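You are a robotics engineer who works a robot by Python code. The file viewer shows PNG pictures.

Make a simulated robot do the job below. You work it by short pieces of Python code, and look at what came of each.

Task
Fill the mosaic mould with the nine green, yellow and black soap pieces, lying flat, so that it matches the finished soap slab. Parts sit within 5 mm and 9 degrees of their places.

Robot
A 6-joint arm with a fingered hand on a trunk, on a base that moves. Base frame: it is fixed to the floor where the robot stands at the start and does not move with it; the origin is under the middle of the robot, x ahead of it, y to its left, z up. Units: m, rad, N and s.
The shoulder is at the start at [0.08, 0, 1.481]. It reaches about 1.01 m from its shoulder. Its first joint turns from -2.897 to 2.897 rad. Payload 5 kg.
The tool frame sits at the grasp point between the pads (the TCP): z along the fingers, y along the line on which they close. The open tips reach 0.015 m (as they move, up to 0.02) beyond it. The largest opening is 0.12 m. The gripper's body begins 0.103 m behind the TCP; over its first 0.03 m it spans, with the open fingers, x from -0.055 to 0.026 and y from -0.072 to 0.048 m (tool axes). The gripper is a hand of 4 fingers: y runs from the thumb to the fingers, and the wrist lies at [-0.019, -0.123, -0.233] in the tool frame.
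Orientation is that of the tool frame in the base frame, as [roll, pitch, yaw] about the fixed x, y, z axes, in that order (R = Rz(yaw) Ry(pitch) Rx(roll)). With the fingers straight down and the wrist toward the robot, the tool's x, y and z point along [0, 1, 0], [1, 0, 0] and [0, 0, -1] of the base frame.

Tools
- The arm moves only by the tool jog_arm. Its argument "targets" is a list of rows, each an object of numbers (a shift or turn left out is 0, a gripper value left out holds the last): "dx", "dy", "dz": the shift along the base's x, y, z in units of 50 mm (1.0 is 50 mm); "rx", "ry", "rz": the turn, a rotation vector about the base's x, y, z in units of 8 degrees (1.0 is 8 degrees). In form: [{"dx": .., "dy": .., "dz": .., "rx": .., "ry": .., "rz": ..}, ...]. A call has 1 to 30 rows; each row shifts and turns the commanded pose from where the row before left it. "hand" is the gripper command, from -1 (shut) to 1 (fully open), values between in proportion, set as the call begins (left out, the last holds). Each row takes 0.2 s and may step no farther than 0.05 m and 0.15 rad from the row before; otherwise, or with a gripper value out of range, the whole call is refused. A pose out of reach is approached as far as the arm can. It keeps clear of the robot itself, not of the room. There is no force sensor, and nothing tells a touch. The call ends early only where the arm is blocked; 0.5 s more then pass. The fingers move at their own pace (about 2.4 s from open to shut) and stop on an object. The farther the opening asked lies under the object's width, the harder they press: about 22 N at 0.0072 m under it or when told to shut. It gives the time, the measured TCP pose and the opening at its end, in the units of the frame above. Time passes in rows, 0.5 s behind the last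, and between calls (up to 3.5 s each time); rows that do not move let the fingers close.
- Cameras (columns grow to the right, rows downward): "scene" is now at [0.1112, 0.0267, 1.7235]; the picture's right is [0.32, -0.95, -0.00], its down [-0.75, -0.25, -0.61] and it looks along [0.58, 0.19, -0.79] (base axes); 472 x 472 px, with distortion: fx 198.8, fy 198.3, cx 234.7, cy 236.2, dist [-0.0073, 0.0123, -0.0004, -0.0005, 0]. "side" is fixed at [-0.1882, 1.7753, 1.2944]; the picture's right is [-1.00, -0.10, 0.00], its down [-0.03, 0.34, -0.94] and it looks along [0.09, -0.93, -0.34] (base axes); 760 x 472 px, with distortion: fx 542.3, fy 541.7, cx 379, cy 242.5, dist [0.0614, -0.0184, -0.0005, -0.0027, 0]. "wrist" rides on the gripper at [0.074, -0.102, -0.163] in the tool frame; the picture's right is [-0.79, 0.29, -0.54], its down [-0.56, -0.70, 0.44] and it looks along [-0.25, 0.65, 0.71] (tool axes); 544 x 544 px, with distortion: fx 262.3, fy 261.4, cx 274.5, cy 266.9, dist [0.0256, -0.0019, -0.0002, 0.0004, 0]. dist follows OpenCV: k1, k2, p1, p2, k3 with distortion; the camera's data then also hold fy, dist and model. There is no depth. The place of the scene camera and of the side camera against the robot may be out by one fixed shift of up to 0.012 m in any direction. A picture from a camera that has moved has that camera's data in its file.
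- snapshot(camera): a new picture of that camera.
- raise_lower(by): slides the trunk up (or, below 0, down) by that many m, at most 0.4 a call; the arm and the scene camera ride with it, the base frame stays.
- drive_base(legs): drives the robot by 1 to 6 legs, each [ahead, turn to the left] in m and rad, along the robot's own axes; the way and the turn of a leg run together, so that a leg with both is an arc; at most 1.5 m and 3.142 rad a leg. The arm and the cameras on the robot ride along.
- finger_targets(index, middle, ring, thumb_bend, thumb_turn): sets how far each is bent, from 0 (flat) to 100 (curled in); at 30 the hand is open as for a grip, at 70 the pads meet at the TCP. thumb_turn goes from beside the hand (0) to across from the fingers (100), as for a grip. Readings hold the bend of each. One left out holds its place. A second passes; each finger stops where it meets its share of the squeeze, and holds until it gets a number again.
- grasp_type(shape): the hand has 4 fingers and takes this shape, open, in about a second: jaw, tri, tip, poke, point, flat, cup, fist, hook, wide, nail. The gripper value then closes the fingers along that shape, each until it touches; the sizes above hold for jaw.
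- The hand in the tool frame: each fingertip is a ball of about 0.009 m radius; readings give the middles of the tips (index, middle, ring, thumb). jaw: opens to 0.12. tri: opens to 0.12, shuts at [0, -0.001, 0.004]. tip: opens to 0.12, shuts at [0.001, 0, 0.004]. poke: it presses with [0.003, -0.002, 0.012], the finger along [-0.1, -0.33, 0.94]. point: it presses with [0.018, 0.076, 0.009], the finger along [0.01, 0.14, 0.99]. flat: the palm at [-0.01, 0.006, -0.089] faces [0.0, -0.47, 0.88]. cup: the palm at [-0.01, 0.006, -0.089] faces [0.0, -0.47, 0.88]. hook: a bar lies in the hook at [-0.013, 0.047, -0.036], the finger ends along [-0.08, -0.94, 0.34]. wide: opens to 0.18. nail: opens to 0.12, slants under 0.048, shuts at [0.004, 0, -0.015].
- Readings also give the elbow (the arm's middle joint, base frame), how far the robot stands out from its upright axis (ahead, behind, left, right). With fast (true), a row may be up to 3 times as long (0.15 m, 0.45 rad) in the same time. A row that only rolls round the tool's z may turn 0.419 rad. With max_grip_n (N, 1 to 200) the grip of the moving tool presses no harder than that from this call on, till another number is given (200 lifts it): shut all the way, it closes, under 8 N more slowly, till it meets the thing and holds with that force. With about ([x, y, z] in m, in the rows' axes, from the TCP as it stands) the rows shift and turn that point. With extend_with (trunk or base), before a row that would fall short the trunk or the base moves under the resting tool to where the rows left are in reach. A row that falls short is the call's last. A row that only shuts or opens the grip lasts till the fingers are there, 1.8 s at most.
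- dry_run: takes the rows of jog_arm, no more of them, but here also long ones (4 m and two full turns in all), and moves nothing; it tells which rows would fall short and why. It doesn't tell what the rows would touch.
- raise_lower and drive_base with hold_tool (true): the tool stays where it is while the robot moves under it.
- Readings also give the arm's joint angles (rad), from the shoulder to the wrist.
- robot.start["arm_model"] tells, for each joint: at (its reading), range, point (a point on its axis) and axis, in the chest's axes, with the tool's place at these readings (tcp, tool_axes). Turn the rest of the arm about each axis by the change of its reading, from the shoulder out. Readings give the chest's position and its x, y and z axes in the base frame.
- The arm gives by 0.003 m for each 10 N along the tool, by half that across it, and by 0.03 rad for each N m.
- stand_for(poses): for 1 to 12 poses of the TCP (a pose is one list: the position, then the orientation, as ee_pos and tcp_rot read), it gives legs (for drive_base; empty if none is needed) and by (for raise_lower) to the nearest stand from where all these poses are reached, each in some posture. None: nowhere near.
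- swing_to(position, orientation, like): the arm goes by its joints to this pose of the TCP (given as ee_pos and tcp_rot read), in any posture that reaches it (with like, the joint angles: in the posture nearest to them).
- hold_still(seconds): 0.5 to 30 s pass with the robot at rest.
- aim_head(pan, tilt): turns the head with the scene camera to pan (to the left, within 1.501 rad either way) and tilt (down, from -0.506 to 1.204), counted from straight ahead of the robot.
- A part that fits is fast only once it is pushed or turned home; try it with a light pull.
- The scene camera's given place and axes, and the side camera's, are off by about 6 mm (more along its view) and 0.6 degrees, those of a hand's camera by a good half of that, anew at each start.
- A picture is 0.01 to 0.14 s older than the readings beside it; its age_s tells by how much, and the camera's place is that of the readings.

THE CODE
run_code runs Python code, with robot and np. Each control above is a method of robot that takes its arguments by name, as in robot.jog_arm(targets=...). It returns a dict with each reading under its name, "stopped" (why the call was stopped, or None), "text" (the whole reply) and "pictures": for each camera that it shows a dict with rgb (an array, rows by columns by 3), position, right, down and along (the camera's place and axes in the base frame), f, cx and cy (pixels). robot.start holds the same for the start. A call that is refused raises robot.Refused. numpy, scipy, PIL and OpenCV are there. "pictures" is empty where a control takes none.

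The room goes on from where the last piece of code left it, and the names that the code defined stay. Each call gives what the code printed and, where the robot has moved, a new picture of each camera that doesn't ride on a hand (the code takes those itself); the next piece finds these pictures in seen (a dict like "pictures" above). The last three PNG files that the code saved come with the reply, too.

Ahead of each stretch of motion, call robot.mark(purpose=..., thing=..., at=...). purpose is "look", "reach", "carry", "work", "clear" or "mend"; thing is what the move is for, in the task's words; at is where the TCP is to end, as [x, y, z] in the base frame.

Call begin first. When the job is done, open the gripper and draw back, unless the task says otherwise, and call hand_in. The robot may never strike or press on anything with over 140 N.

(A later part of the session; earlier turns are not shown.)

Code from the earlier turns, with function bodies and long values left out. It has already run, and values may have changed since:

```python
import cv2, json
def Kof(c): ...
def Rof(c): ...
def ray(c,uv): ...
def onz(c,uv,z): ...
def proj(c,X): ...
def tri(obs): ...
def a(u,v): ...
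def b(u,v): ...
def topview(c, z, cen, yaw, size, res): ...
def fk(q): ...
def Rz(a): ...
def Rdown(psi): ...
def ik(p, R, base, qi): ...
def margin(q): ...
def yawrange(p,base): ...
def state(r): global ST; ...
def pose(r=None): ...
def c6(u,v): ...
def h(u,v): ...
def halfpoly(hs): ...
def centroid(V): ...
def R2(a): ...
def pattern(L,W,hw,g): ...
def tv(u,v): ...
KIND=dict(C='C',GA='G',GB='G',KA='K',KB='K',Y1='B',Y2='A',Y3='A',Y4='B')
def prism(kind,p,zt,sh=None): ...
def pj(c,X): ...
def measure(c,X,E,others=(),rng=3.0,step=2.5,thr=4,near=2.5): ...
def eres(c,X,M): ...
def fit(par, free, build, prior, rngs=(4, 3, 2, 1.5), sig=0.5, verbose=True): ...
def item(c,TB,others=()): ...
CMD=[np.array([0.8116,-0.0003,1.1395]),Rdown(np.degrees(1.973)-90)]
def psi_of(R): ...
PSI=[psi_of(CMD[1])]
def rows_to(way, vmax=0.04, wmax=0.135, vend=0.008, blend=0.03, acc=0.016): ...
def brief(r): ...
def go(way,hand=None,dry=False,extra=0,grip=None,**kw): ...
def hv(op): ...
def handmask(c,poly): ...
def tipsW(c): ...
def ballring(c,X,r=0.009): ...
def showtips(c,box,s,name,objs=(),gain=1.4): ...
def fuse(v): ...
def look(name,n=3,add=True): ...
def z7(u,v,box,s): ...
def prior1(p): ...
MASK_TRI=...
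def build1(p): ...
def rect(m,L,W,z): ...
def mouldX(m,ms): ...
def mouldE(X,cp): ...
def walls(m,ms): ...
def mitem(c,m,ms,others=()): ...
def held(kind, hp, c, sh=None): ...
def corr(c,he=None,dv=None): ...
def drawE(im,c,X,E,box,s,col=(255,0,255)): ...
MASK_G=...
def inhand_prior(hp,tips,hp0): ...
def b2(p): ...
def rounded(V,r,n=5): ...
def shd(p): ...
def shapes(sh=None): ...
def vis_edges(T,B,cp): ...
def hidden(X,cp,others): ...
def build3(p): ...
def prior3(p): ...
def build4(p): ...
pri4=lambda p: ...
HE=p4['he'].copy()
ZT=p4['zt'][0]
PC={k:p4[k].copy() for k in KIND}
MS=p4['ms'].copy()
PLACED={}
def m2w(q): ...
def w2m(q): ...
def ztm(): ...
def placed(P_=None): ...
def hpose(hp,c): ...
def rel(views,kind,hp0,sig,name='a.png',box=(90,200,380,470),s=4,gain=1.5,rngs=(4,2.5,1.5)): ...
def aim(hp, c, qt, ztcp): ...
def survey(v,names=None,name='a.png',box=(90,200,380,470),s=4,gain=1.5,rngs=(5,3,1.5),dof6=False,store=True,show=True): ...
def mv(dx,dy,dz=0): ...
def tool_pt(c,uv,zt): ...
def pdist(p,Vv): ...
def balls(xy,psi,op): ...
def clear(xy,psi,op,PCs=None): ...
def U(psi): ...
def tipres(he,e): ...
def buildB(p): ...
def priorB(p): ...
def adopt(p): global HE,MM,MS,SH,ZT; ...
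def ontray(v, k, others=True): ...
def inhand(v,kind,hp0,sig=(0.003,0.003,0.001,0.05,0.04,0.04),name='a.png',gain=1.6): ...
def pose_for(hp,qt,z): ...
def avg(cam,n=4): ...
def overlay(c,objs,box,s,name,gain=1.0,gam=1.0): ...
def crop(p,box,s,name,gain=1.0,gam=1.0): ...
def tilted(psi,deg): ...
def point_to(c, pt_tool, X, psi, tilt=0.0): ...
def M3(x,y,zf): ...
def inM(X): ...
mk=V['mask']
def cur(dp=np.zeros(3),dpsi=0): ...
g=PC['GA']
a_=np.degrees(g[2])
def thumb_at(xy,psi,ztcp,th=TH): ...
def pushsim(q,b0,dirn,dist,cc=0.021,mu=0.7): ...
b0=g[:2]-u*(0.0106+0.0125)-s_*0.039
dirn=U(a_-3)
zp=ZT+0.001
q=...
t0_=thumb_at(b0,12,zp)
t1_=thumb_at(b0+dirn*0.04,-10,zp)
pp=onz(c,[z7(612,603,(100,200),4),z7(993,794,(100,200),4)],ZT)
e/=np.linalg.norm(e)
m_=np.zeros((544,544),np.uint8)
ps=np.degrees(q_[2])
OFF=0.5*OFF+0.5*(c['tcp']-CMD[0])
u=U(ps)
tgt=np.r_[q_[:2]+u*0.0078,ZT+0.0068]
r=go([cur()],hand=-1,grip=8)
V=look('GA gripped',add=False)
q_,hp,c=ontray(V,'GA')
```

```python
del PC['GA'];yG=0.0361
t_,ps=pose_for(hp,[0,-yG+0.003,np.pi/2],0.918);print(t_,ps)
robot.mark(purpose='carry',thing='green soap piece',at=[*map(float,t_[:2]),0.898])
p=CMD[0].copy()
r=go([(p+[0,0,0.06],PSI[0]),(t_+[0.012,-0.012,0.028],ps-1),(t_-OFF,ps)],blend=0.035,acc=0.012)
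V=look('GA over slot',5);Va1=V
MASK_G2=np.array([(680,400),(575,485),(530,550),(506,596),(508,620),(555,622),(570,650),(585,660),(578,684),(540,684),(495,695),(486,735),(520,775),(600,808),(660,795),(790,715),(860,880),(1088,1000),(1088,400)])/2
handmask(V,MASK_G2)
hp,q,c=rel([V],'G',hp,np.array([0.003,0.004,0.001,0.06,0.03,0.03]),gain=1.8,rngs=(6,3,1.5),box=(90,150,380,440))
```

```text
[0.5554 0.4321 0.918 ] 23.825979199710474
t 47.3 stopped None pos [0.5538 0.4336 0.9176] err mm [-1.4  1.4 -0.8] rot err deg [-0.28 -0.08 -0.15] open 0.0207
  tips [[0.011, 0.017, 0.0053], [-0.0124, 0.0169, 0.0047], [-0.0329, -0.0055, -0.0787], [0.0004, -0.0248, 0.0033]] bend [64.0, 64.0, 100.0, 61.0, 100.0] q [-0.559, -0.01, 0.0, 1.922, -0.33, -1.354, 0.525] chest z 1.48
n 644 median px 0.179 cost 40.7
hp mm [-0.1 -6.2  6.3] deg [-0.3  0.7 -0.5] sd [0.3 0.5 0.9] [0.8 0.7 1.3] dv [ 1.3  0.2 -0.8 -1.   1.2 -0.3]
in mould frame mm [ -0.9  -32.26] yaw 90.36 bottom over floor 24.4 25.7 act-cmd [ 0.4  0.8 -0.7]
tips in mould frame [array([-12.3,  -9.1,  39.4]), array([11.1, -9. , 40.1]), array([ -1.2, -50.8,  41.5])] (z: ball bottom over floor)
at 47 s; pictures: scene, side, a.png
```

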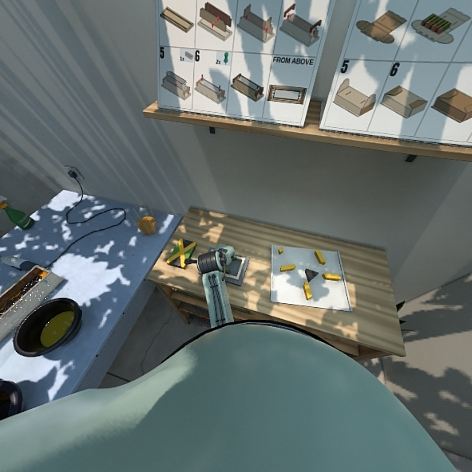

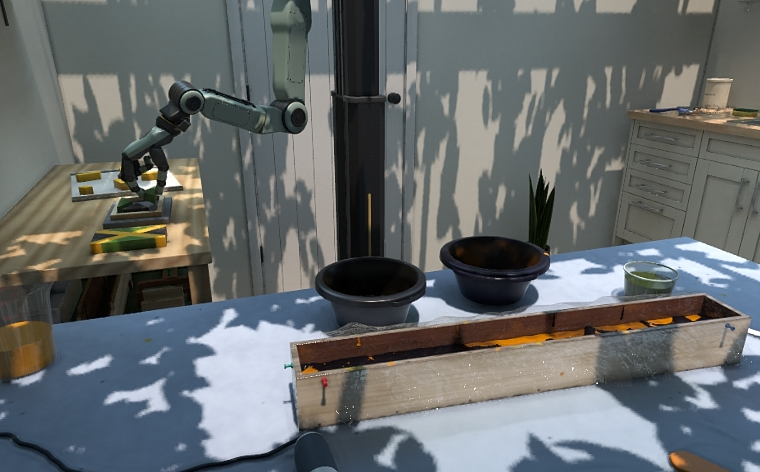

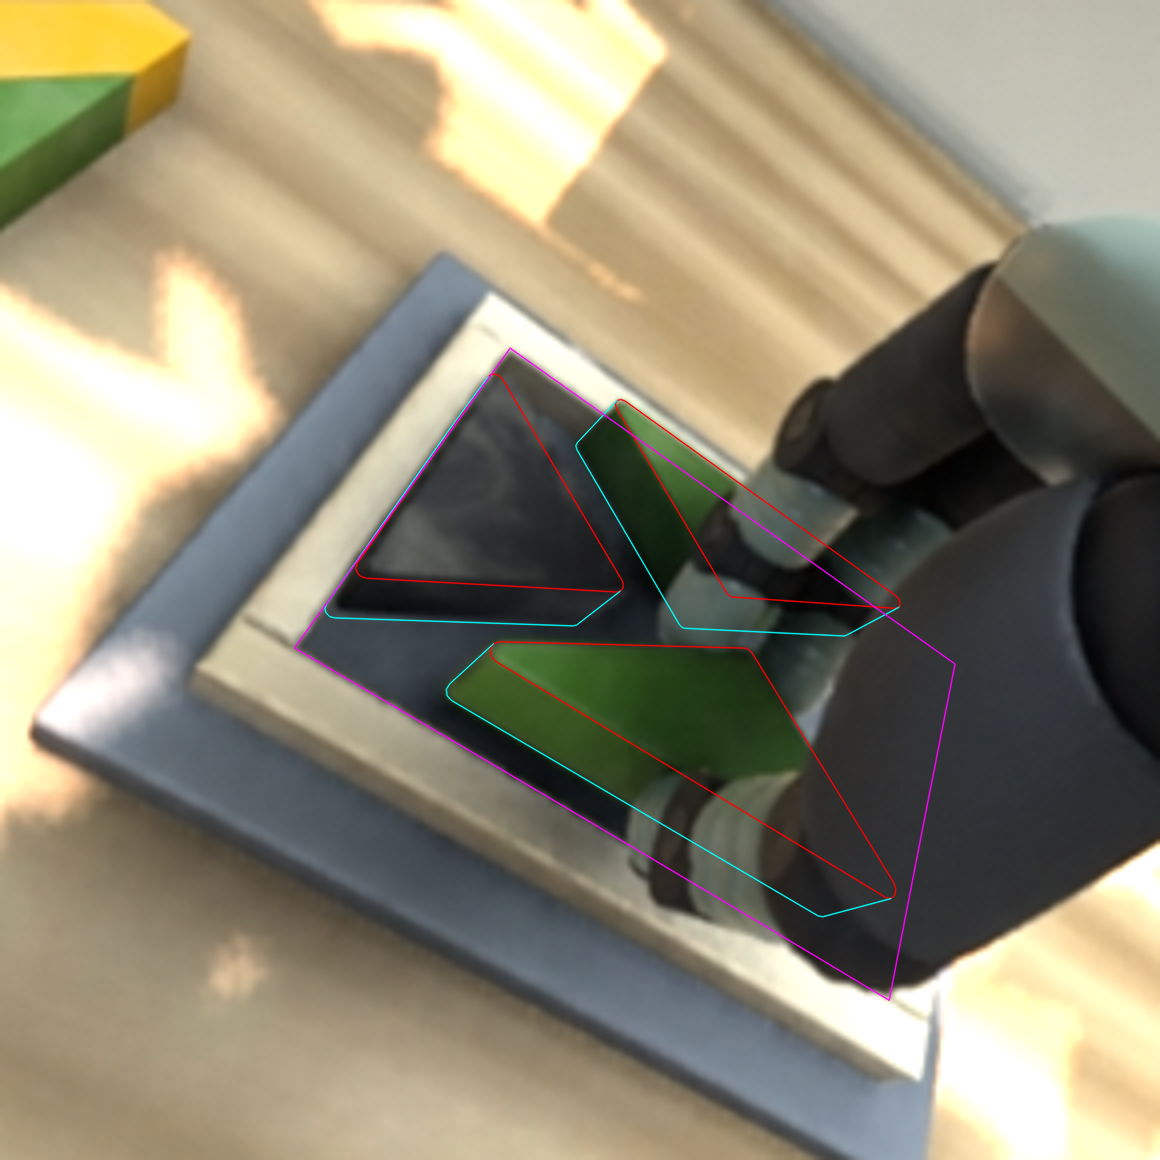

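```python
zr=MS[0]+0.0198
w1=aim(hp,c,[0,-yG+0.0028,np.pi/2],zr+0.009);w2=aim(hp,c,[0,-yG+0.0028,np.pi/2],zr);w3=aim(hp,c,[0,-yG-0.0002,np.pi/2],zr)
r=go([w1,w2,w3],vend=0.003,acc=0.008,blend=0.003)
V=look('GA low',5);handmask(V,MASK_G2);Va2=V
hp,q,c=rel([V],'G',hp,np.array([0.002,0.002,0.0006,0.04,0.02,0.015]),gain=1.8,rngs=(3,2,1.5),box=(90,150,380,440))
```

```text
t 48.6 stopped None pos [0.5537 0.431  0.8986] err mm [ 1.7  1.  -0.4] rot err deg [-0.12 -0.15  0.09] open 0.0207
  tips [[0.011, 0.017, 0.0053], [-0.0118, 0.0182, 0.0043], [-0.0328, -0.0046, -0.0774], [0.0004, -0.0248, 0.0033]] bend [64.0, 64.0, 100.0, 61.0, 100.0] q [-0.562, -0.028, 0.0, 1.885, -0.337, -1.3, 0.548] chest z 1.48
n 572 median px 0.207 cost 44.3
hp mm [ 0.1 -5.8  6.3] deg [-0.2  0.3 -0.6] sd [0.4 0.4 0.6] [0.7 1.  0.8] dv [ 0.4  0.5  0.3 -0.1 -0.4  0.1]
in mould frame mm [ -0.09 -34.49] yaw 90.44 bottom over floor 6.1 7.2 act-cmd [1.6 1.1 0.3]
tips in mould frame [array([-11.3, -11.8,  21.2]), array([ 11.5, -10.4,  22.2]), array([ -0.2, -53.5,  23.1])] (z: ball bottom over floor)
at 49 s; pictures: scene, side, a.png
```

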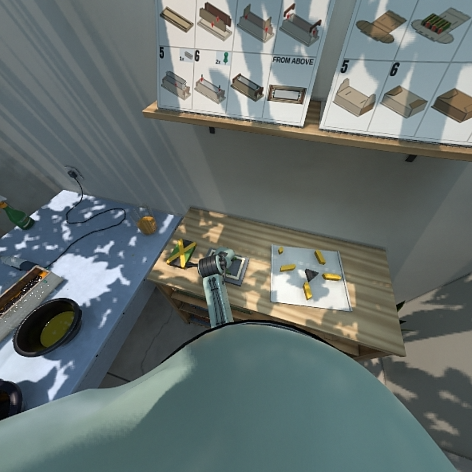

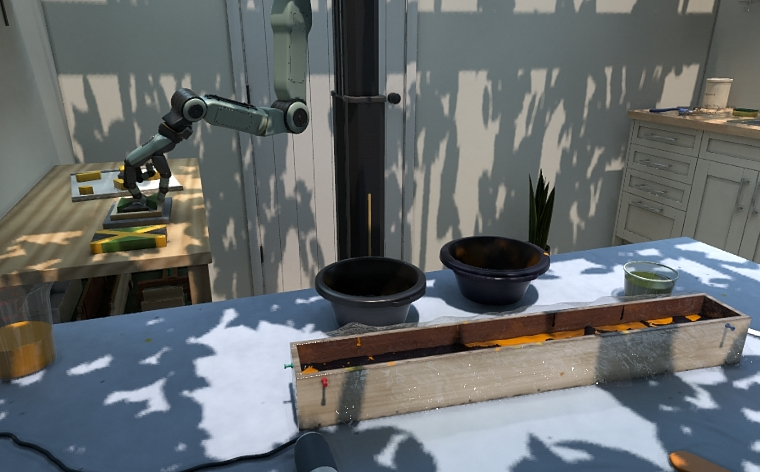

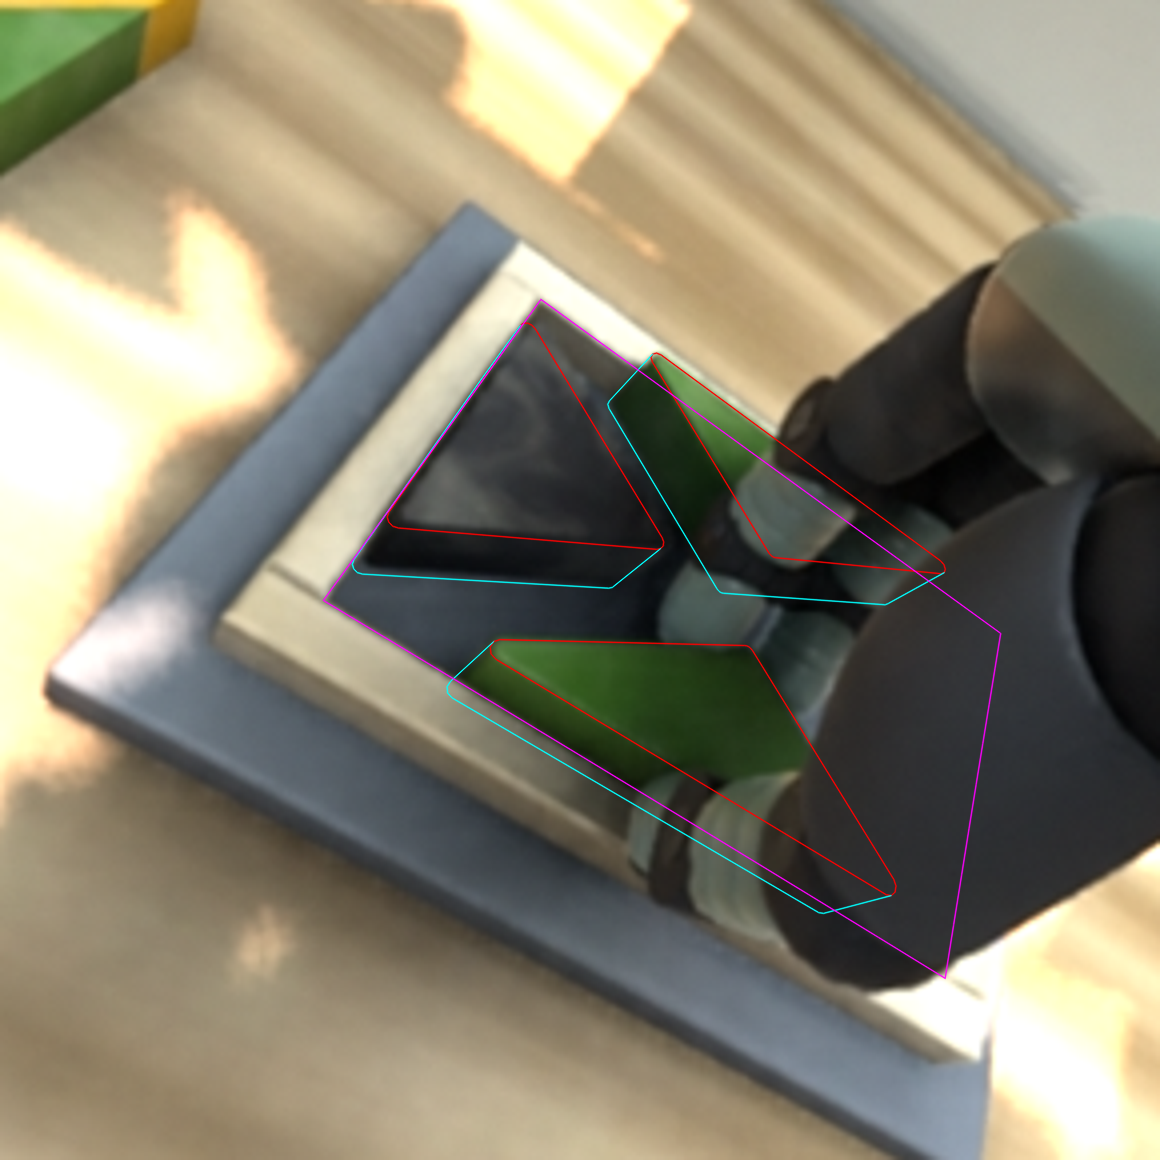

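```python
robot.mark(purpose='clear',thing='green soap piece',at=[*map(float,CMD[0])])
r=state(robot.finger_targets(thumb_bend=54));brief(r)
V=look('GA released',6);Va3=V
MASK_G3=np.array([(680,400),(575,485),(530,550),(506,596),(508,620),(555,622),(570,650),(585,660),(578,700),(540,700),(485,712),(474,765),(510,805),(600,826),(670,805),(790,715),(860,880),(1088,1000),(1088,400)])/2
handmask(V,MASK_G3)
PLACED['GA']=q.copy()
c=survey(V,gain=1.8,rngs=(4,2.5,1.5),box=(130,200,330,400),s=6)
crop(c,(130,200,330,400),6,'b.png',2.2,0.75)
```

```text
t 49.9 stopped None pos [0.5514 0.431  0.9002] err mm [-0.6  1.   1.2] rot err deg [-0.17 -0.04  0.21] open 0.039
  tips [[0.0122, 0.0179, 0.0051], [-0.0118, 0.0182, 0.0043], [-0.0328, -0.0046, -0.0774], [-0.0018, -0.0342, 0.0035]] bend [64.0, 64.0, 100.0, 58.0, 100.0] q [-0.562, -0.028, 0.0, 1.885, -0.335, -1.302, 0.546] chest z 1.48
n 587 median px 0.187 cost 40.7
GB [ 0.81 36.89] -90.23  sd [0.41 0.77] 1.45
KB [-55.35   2.53] -0.48  sd [0.27 0.21] 0.48
GA [ -0.5  -34.92] 91.15  sd [0.4  0.25] 0.49
at 50 s; pictures: scene, side, a.png, b.png
```

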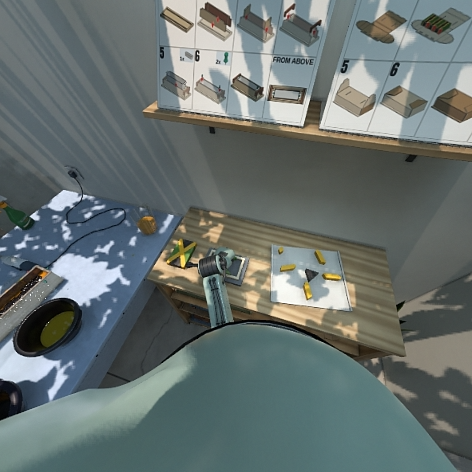

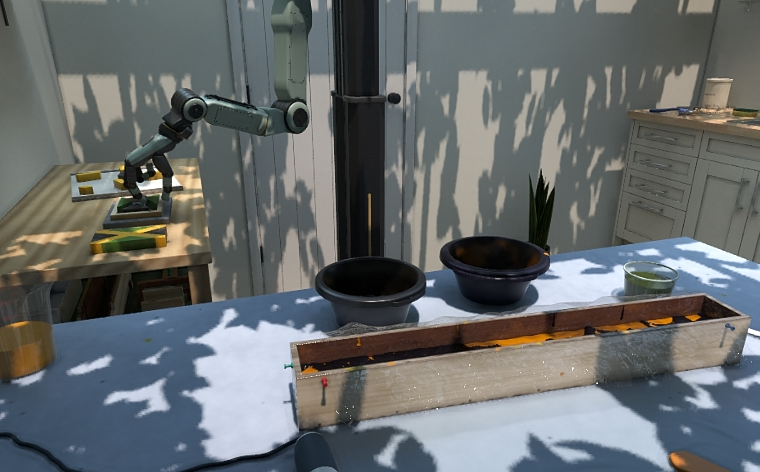

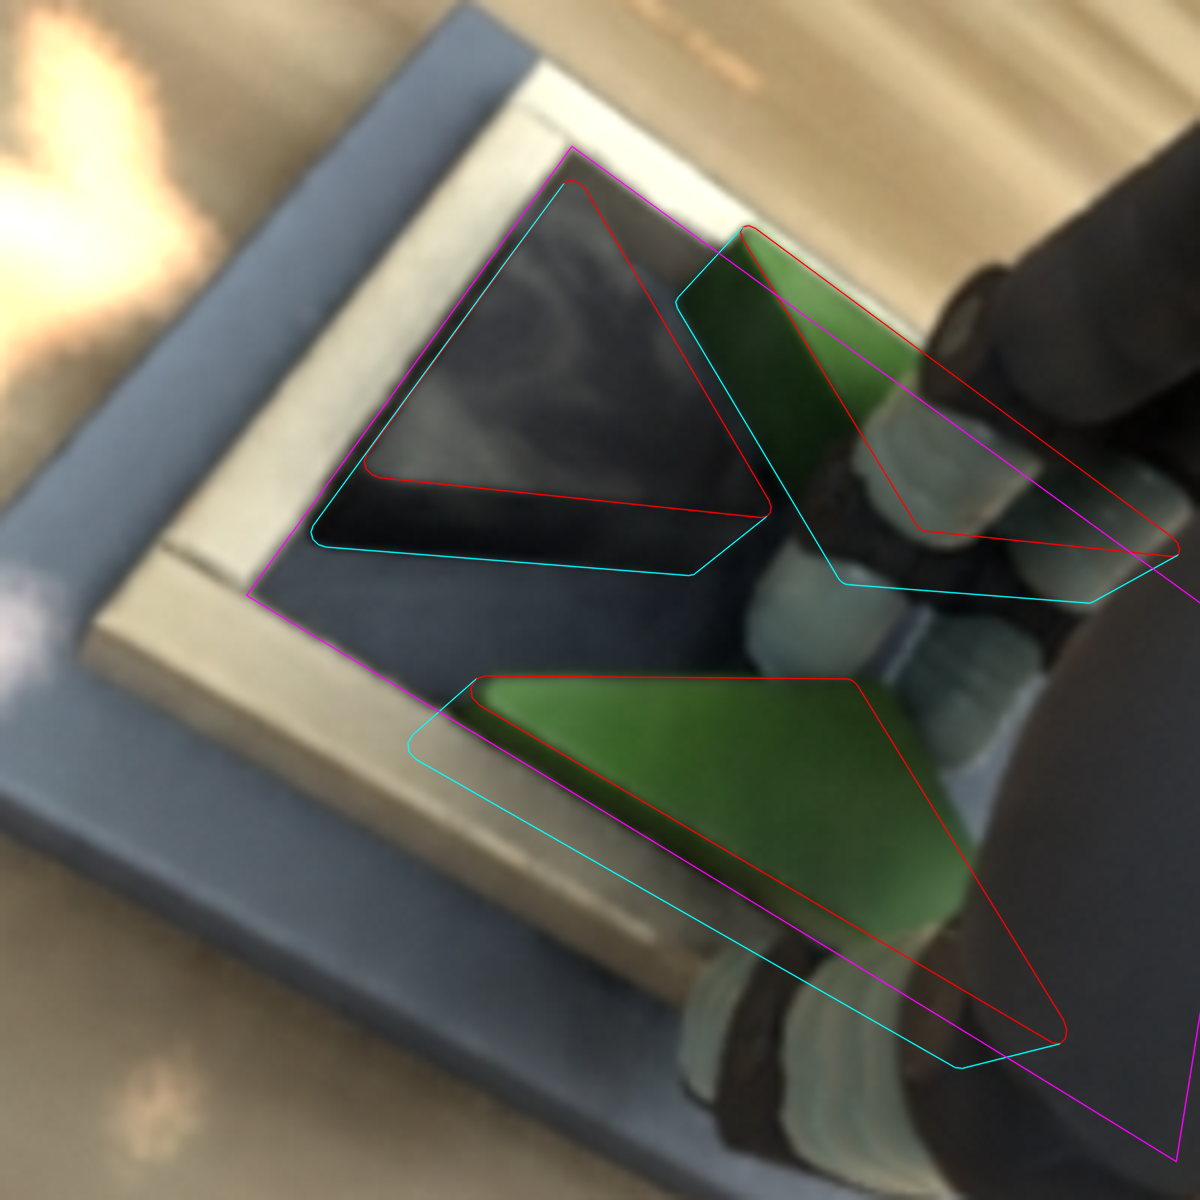

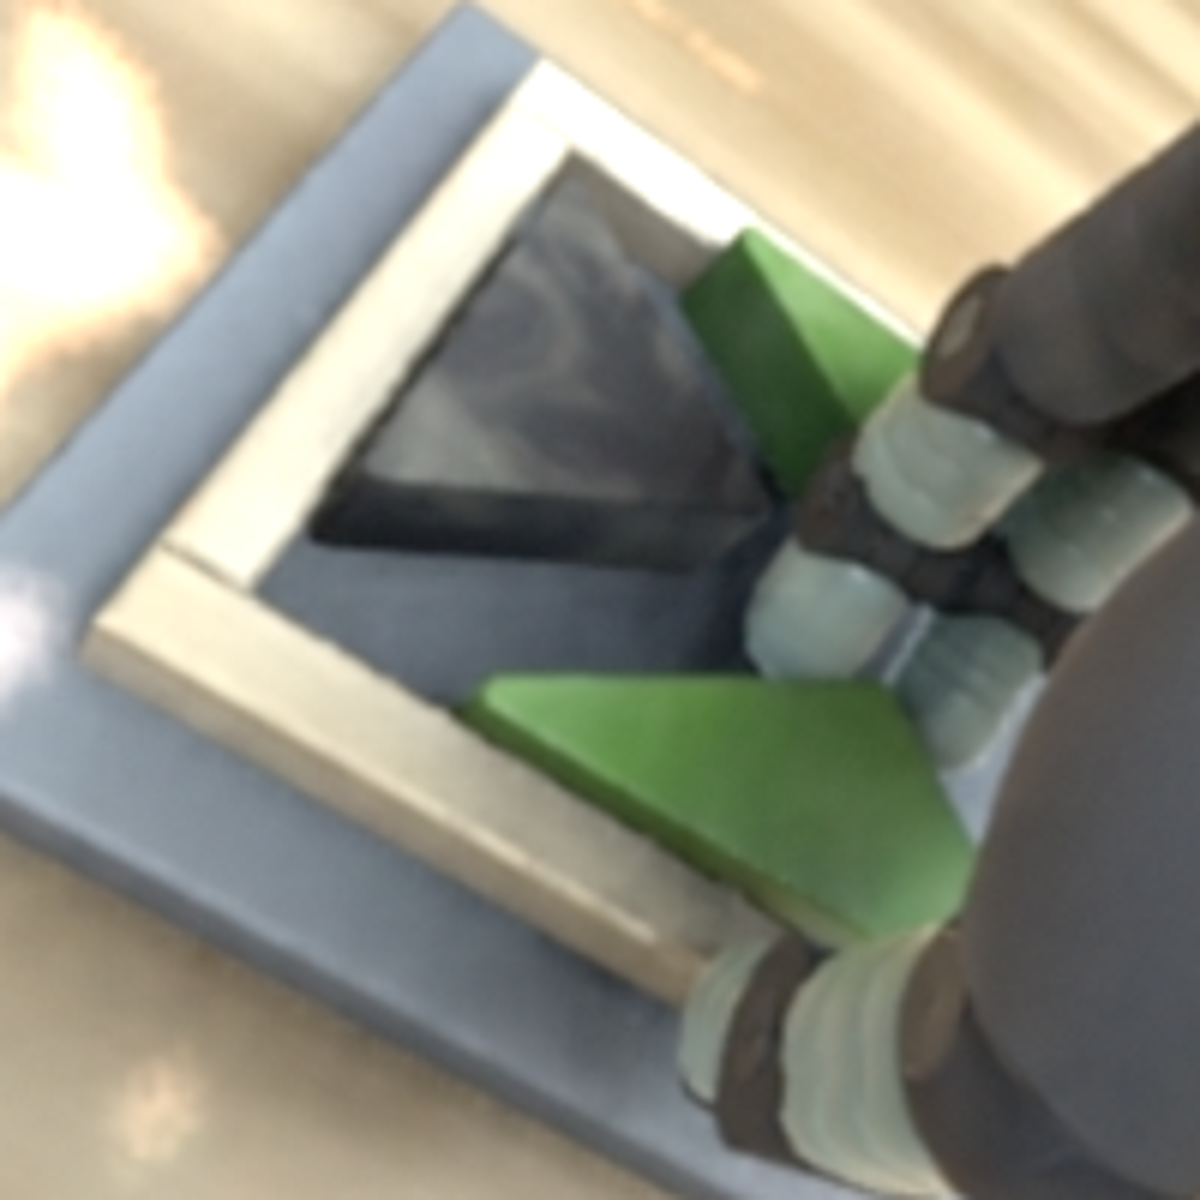

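```python
r=go([cur(mv(0,3.5,0))],vend=0.003,acc=0.004)
V=look('GA free',6);Va4=V;handmask(V,MASK_G3)
c=survey(V,gain=1.8,rngs=(4,2.5,1.5),box=(130,200,330,400),s=6)
```

```text
t 50.7 stopped None pos [0.5537 0.4331 0.8985] err mm [-1.5  1.8 -0.5] rot err deg [-0.17 -0.04  0.21] open 0.039
  tips [[0.0118, 0.0174, 0.0065], [-0.0118, 0.0182, 0.0043], [-0.0328, -0.0046, -0.0774], [-0.0018, -0.0342, 0.0035]] bend [63.0, 64.0, 100.0, 58.0, 100.0] q [-0.557, -0.021, 0.0, 1.876, -0.332, -1.3, 0.543] chest z 1.48
n 638 median px 0.182 cost 43.0
GB [ 0.83 36.71] -90.3  sd [0.38 0.73] 1.34
KB [-55.47   2.44] -0.52  sd [0.26 0.2 ] 0.47
GA [ -0.72 -33.12] 91.62  sd [0.39 0.25] 0.46
at 51 s; pictures: scene, side, a.png
```

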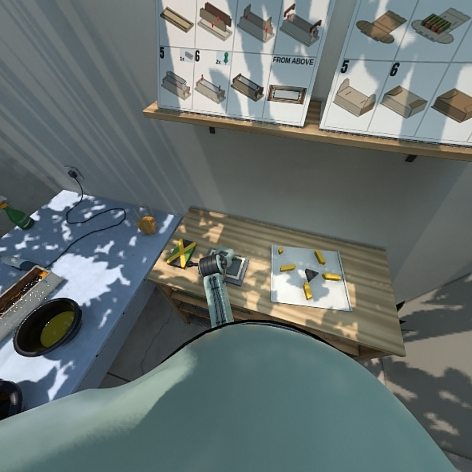

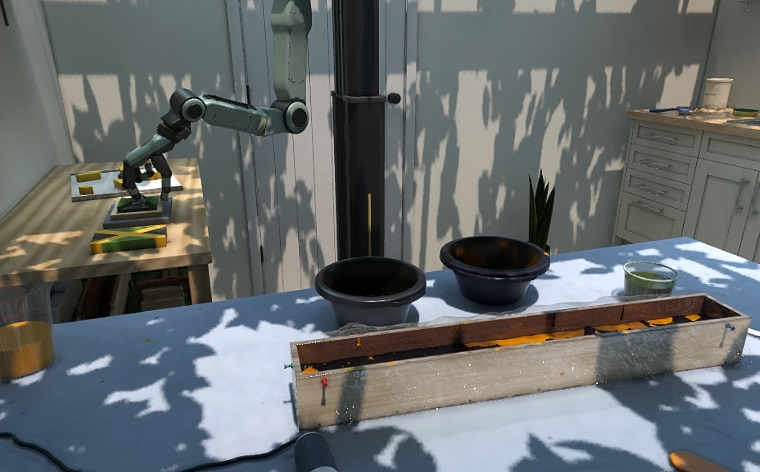

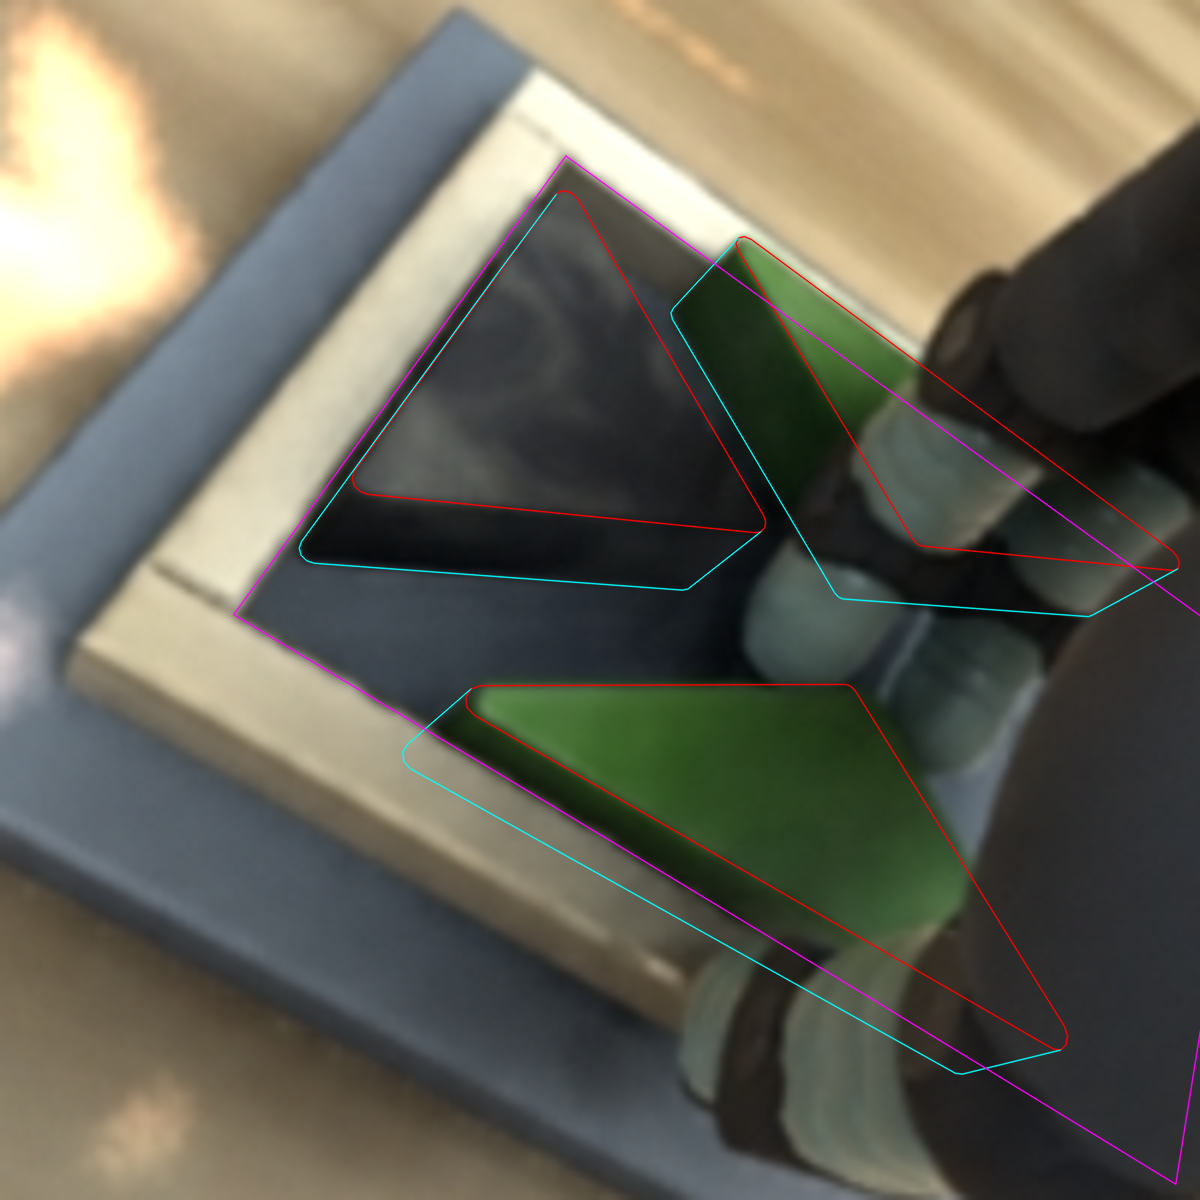

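```python
for v in(Va3,Va4):
    c=survey(v,dof6=True,gain=1.8,rngs=(5,3,2),box=(185,285,305,375),s=10,name='a.png' if v is Va3 else 'b.png')
crop(c,(185,285,305,375),10,'c.png',2.0,0.75)
```

```text
n 577 median px 0.151 cost 38.9
GB [ 0.95 37.1 ] -90.82 ('dz', np.float64(-0.3), 'tilt', array([-0.2, -0.6])) sd [0.94 3.33] 4.38
KB [-56.87  -1.09] 1.2 ('dz', np.float64(5.3), 'tilt', array([-1. ,  2.4])) sd [0.94 1.16] 1.44
GA [  0.41 -36.19] 90.44 ('dz', np.float64(3.7), 'tilt', array([9.1, 0. ])) sd [1.14 2.25] 1.33
n 615 median px 0.148 cost 39.3
GB [ 0.89 36.97] -90.73 ('dz', np.float64(-0.2), 'tilt', array([-0.2, -0.4])) sd [0.9 3.3] 4.34
KB [-56.77  -0.64] 1.25 ('dz', np.float64(4.7), 'tilt', array([-1.1,  2.8])) sd [0.89 1.05] 1.45
GA [ -0.44 -34.24] 91.49 ('dz', np.float64(2.6), 'tilt', array([5.8, 1.7])) sd [1.17 2.3 ] 1.29
at 51 s; pictures: a.png, b.png, c.png
```

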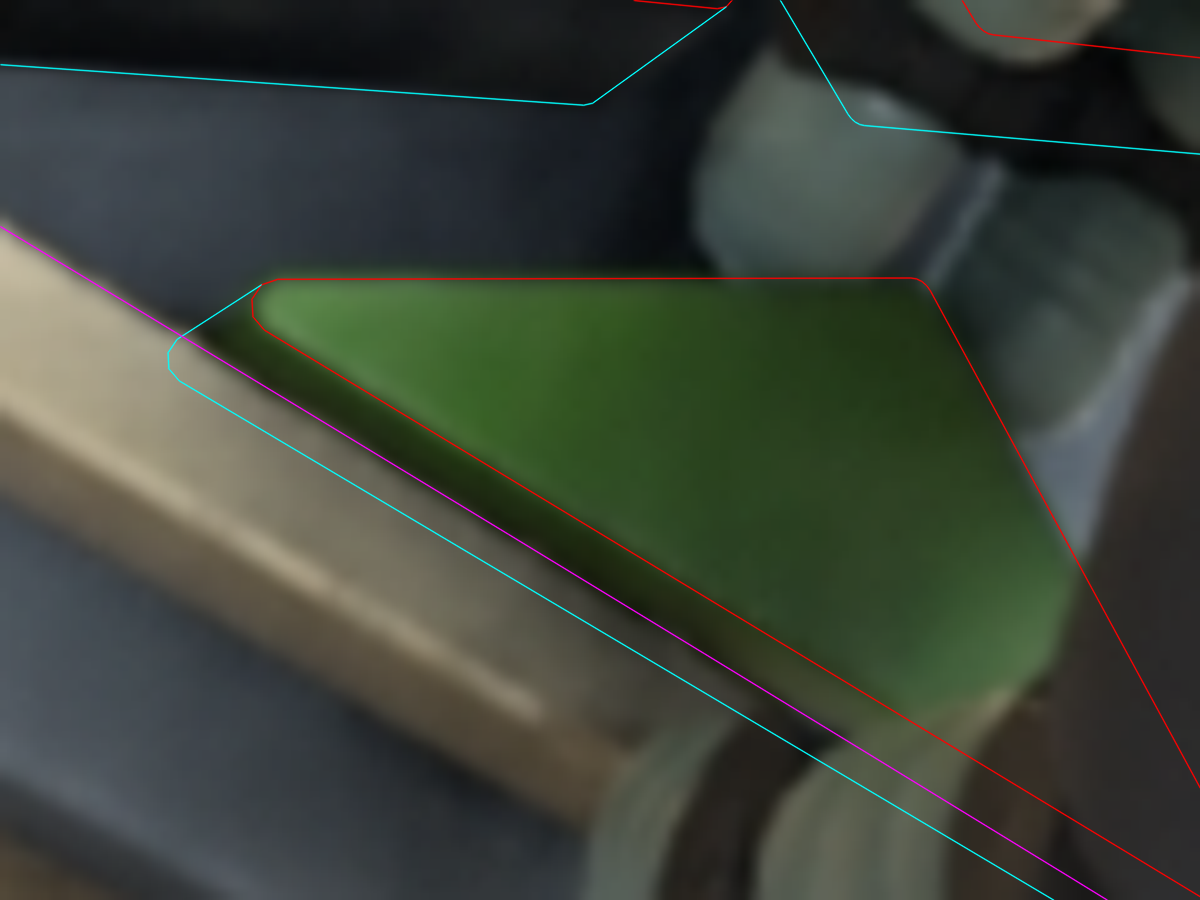

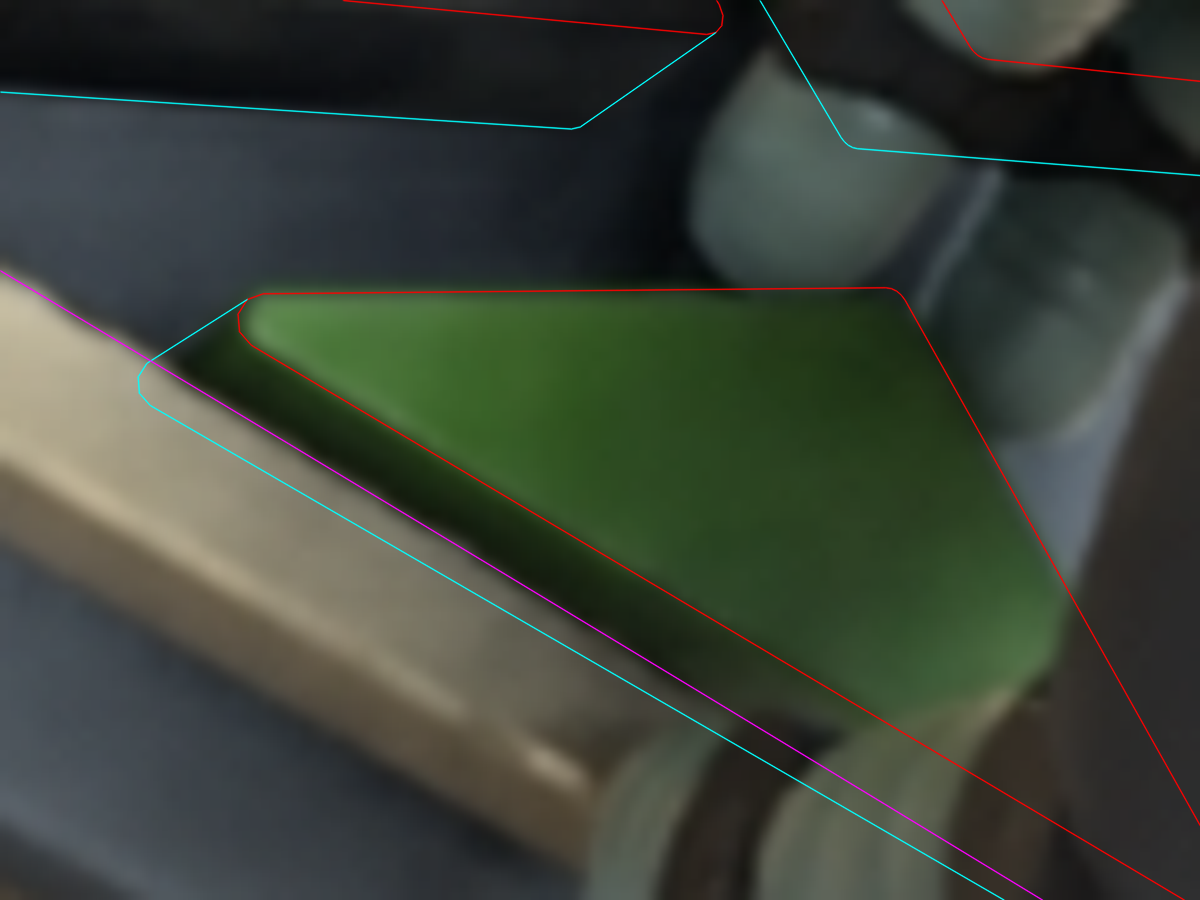

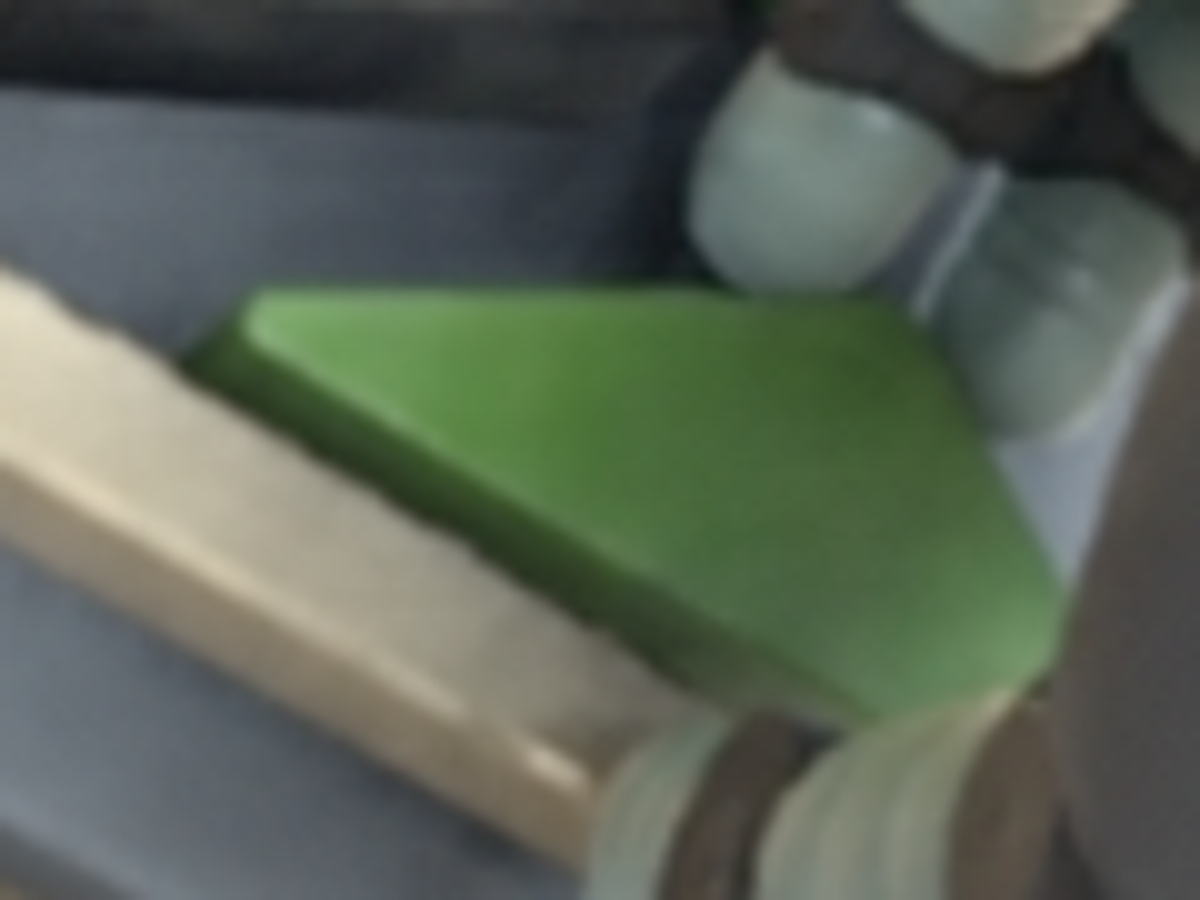

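```python
robot.mark(purpose='work',thing='green soap piece',at=[*map(float,CMD[0]+mv(0.2,-4.5))])
r=go([cur(mv(0,4,0))],vend=0.003,acc=0.004)
V=look('GA free2',6);Va5=V;handmask(V,MASK_G3)
c=survey(V,['GA'],dof6=True,gain=1.8,rngs=(4,2.5,1.5),show=False)
c=survey(V,gain=1.8,rngs=(4,2.5,1.5),box=(130,200,330,400),s=6)
print('tcp in mould',inM(c['tcp']),'at release',inM(corr(Va3,HE,Va3['dv'])['tcp']))
print('index',tool_pt(c,z7(805,622,(130,200),6),0.0105),'middle',tool_pt(c,z7(950,700,(130,200),6),0.0095))
```

```text
t 51.4 stopped None pos [0.5574 0.433  0.8976] err mm [-1.5  0.1 -1.4] rot err deg [-0.17 -0.04  0.21] open 0.039
  tips [[0.0118, 0.0174, 0.0065], [-0.0118, 0.0182, 0.0043], [-0.0328, -0.0046, -0.0774], [-0.0018, -0.0342, 0.0035]] bend [63.0, 64.0, 100.0, 58.0, 100.0] q [-0.55, -0.012, 0.0, 1.868, -0.328, -1.297, 0.538] chest z 1.48
n 657 median px 0.159 cost 42.1
GA [  0.07 -32.34] 90.79 ('dz', np.float64(1.2), 'tilt', array([0. , 0.5])) sd [1.09 2.07] 1.26
n 658 median px 0.157 cost 42.3
GB [ 0.72 36.55] -90.47  sd [0.38 0.73] 1.34
KB [-55.44   2.42] -0.51  sd [0.25 0.19] 0.46
GA [  0.32 -31.63] 90.79  sd [0.28 0.18] 0.4
tcp in mould [  0.2 -22.3  34.7] at release [  0.  -29.5  35.7]
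index [0.0117 0.0175 0.0105] middle [-0.0128  0.0192  0.0095]
at 51 s; pictures: scene, side, a.png
```

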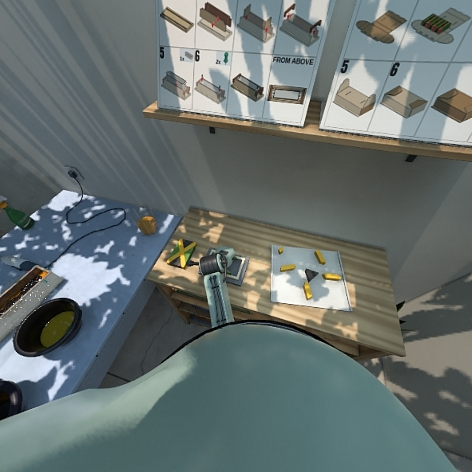

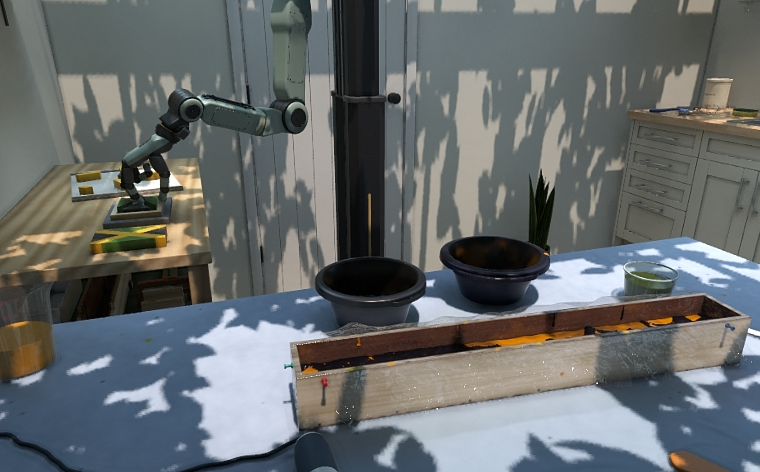

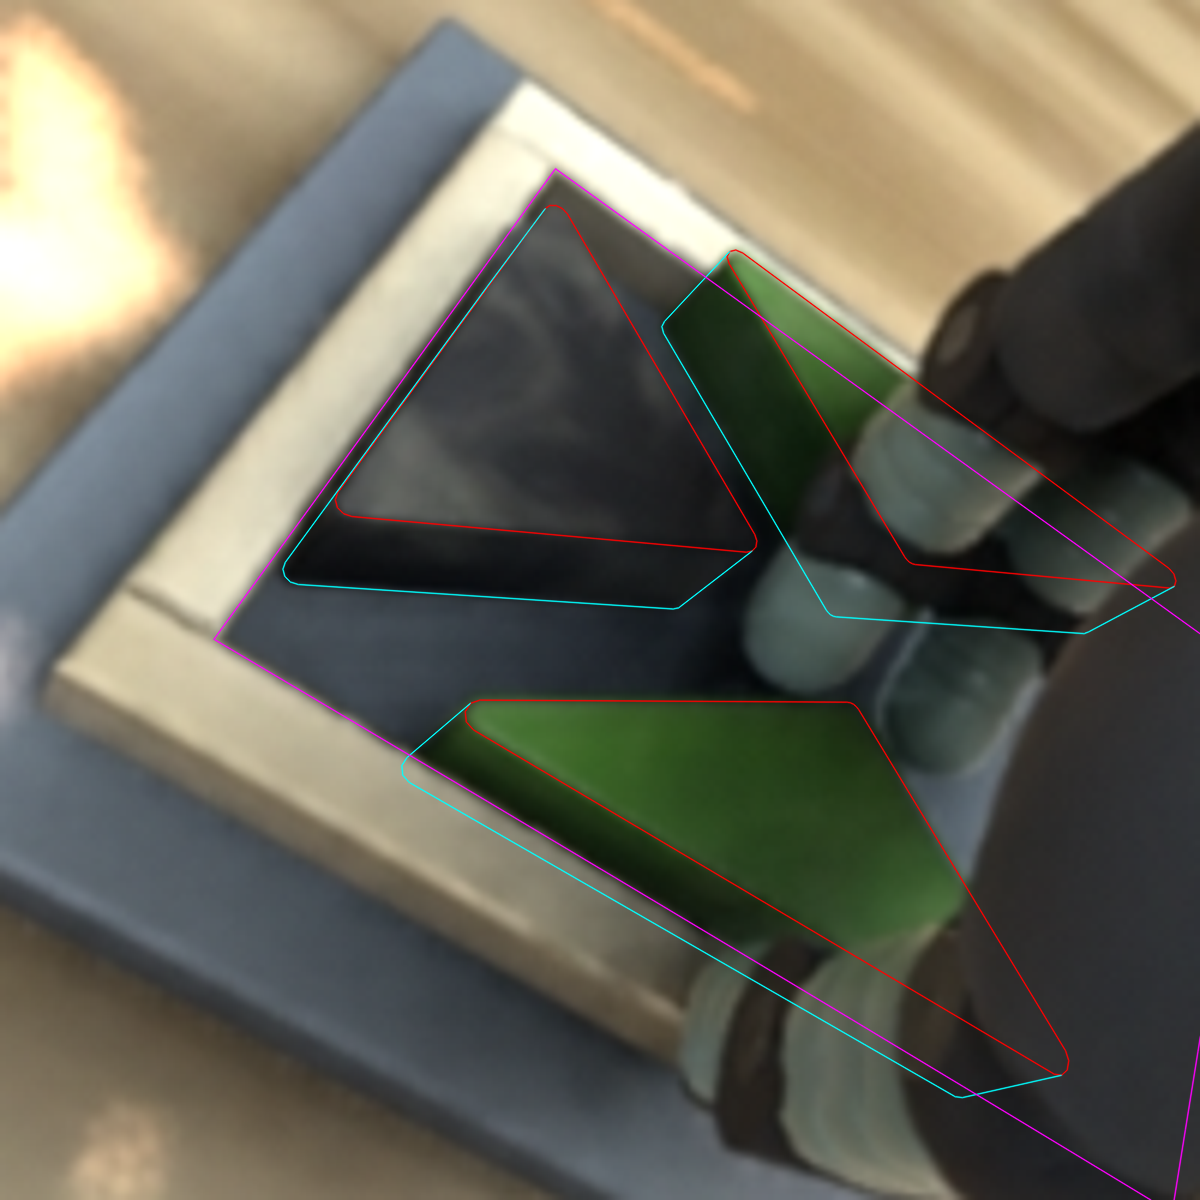

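```python
r=go([cur(mv(-0.2,-8.3,-0.3))],vend=0.002,acc=0.004)
V=look('GA seated',6);Va6=V;handmask(V,MASK_G3)
PLACED['GA']=np.array([0,-0.035,np.pi/2])
c=survey(V,['GA'],dof6=True,gain=1.8,rngs=(4,2.5,1.5),show=False)
c=survey(V,gain=1.8,rngs=(4,2.5,1.5),box=(130,200,330,400),s=6)
print('tcp in mould',inM(c['tcp']))
```

```text
t 52.3 stopped None pos [0.5523 0.4306 0.8987] err mm [ 1.2  0.8 -0. ] rot err deg [-0.12 -0.15  0.21] open 0.04
  tips [[0.0114, 0.0185, 0.0052], [-0.0118, 0.0182, 0.0043], [-0.0328, -0.0046, -0.0774], [-0.0018, -0.0342, 0.0035]] bend [62.0, 63.0, 100.0, 58.0, 100.0] q [-0.562, -0.03, 0.0, 1.887, -0.337, -1.3, 0.55] chest z 1.48
n 620 median px 0.175 cost 38.8
GA [  0.37 -34.46] 90.13 ('dz', np.float64(0.1), 'tilt', array([ 1.7, -0.4])) sd [1.14 2.34] 1.56
n 613 median px 0.177 cost 41.1
GB [ 0.78 36.79] -90.24  sd [0.41 0.77] 1.45
KB [-55.36   2.51] -0.51  sd [0.26 0.2 ] 0.46
GA [  0.3  -34.32] 90.63  sd [0.31 0.2 ] 0.43
tcp in mould [  0.2 -29.3  35.3]
at 52 s; pictures: scene, side, a.png
```

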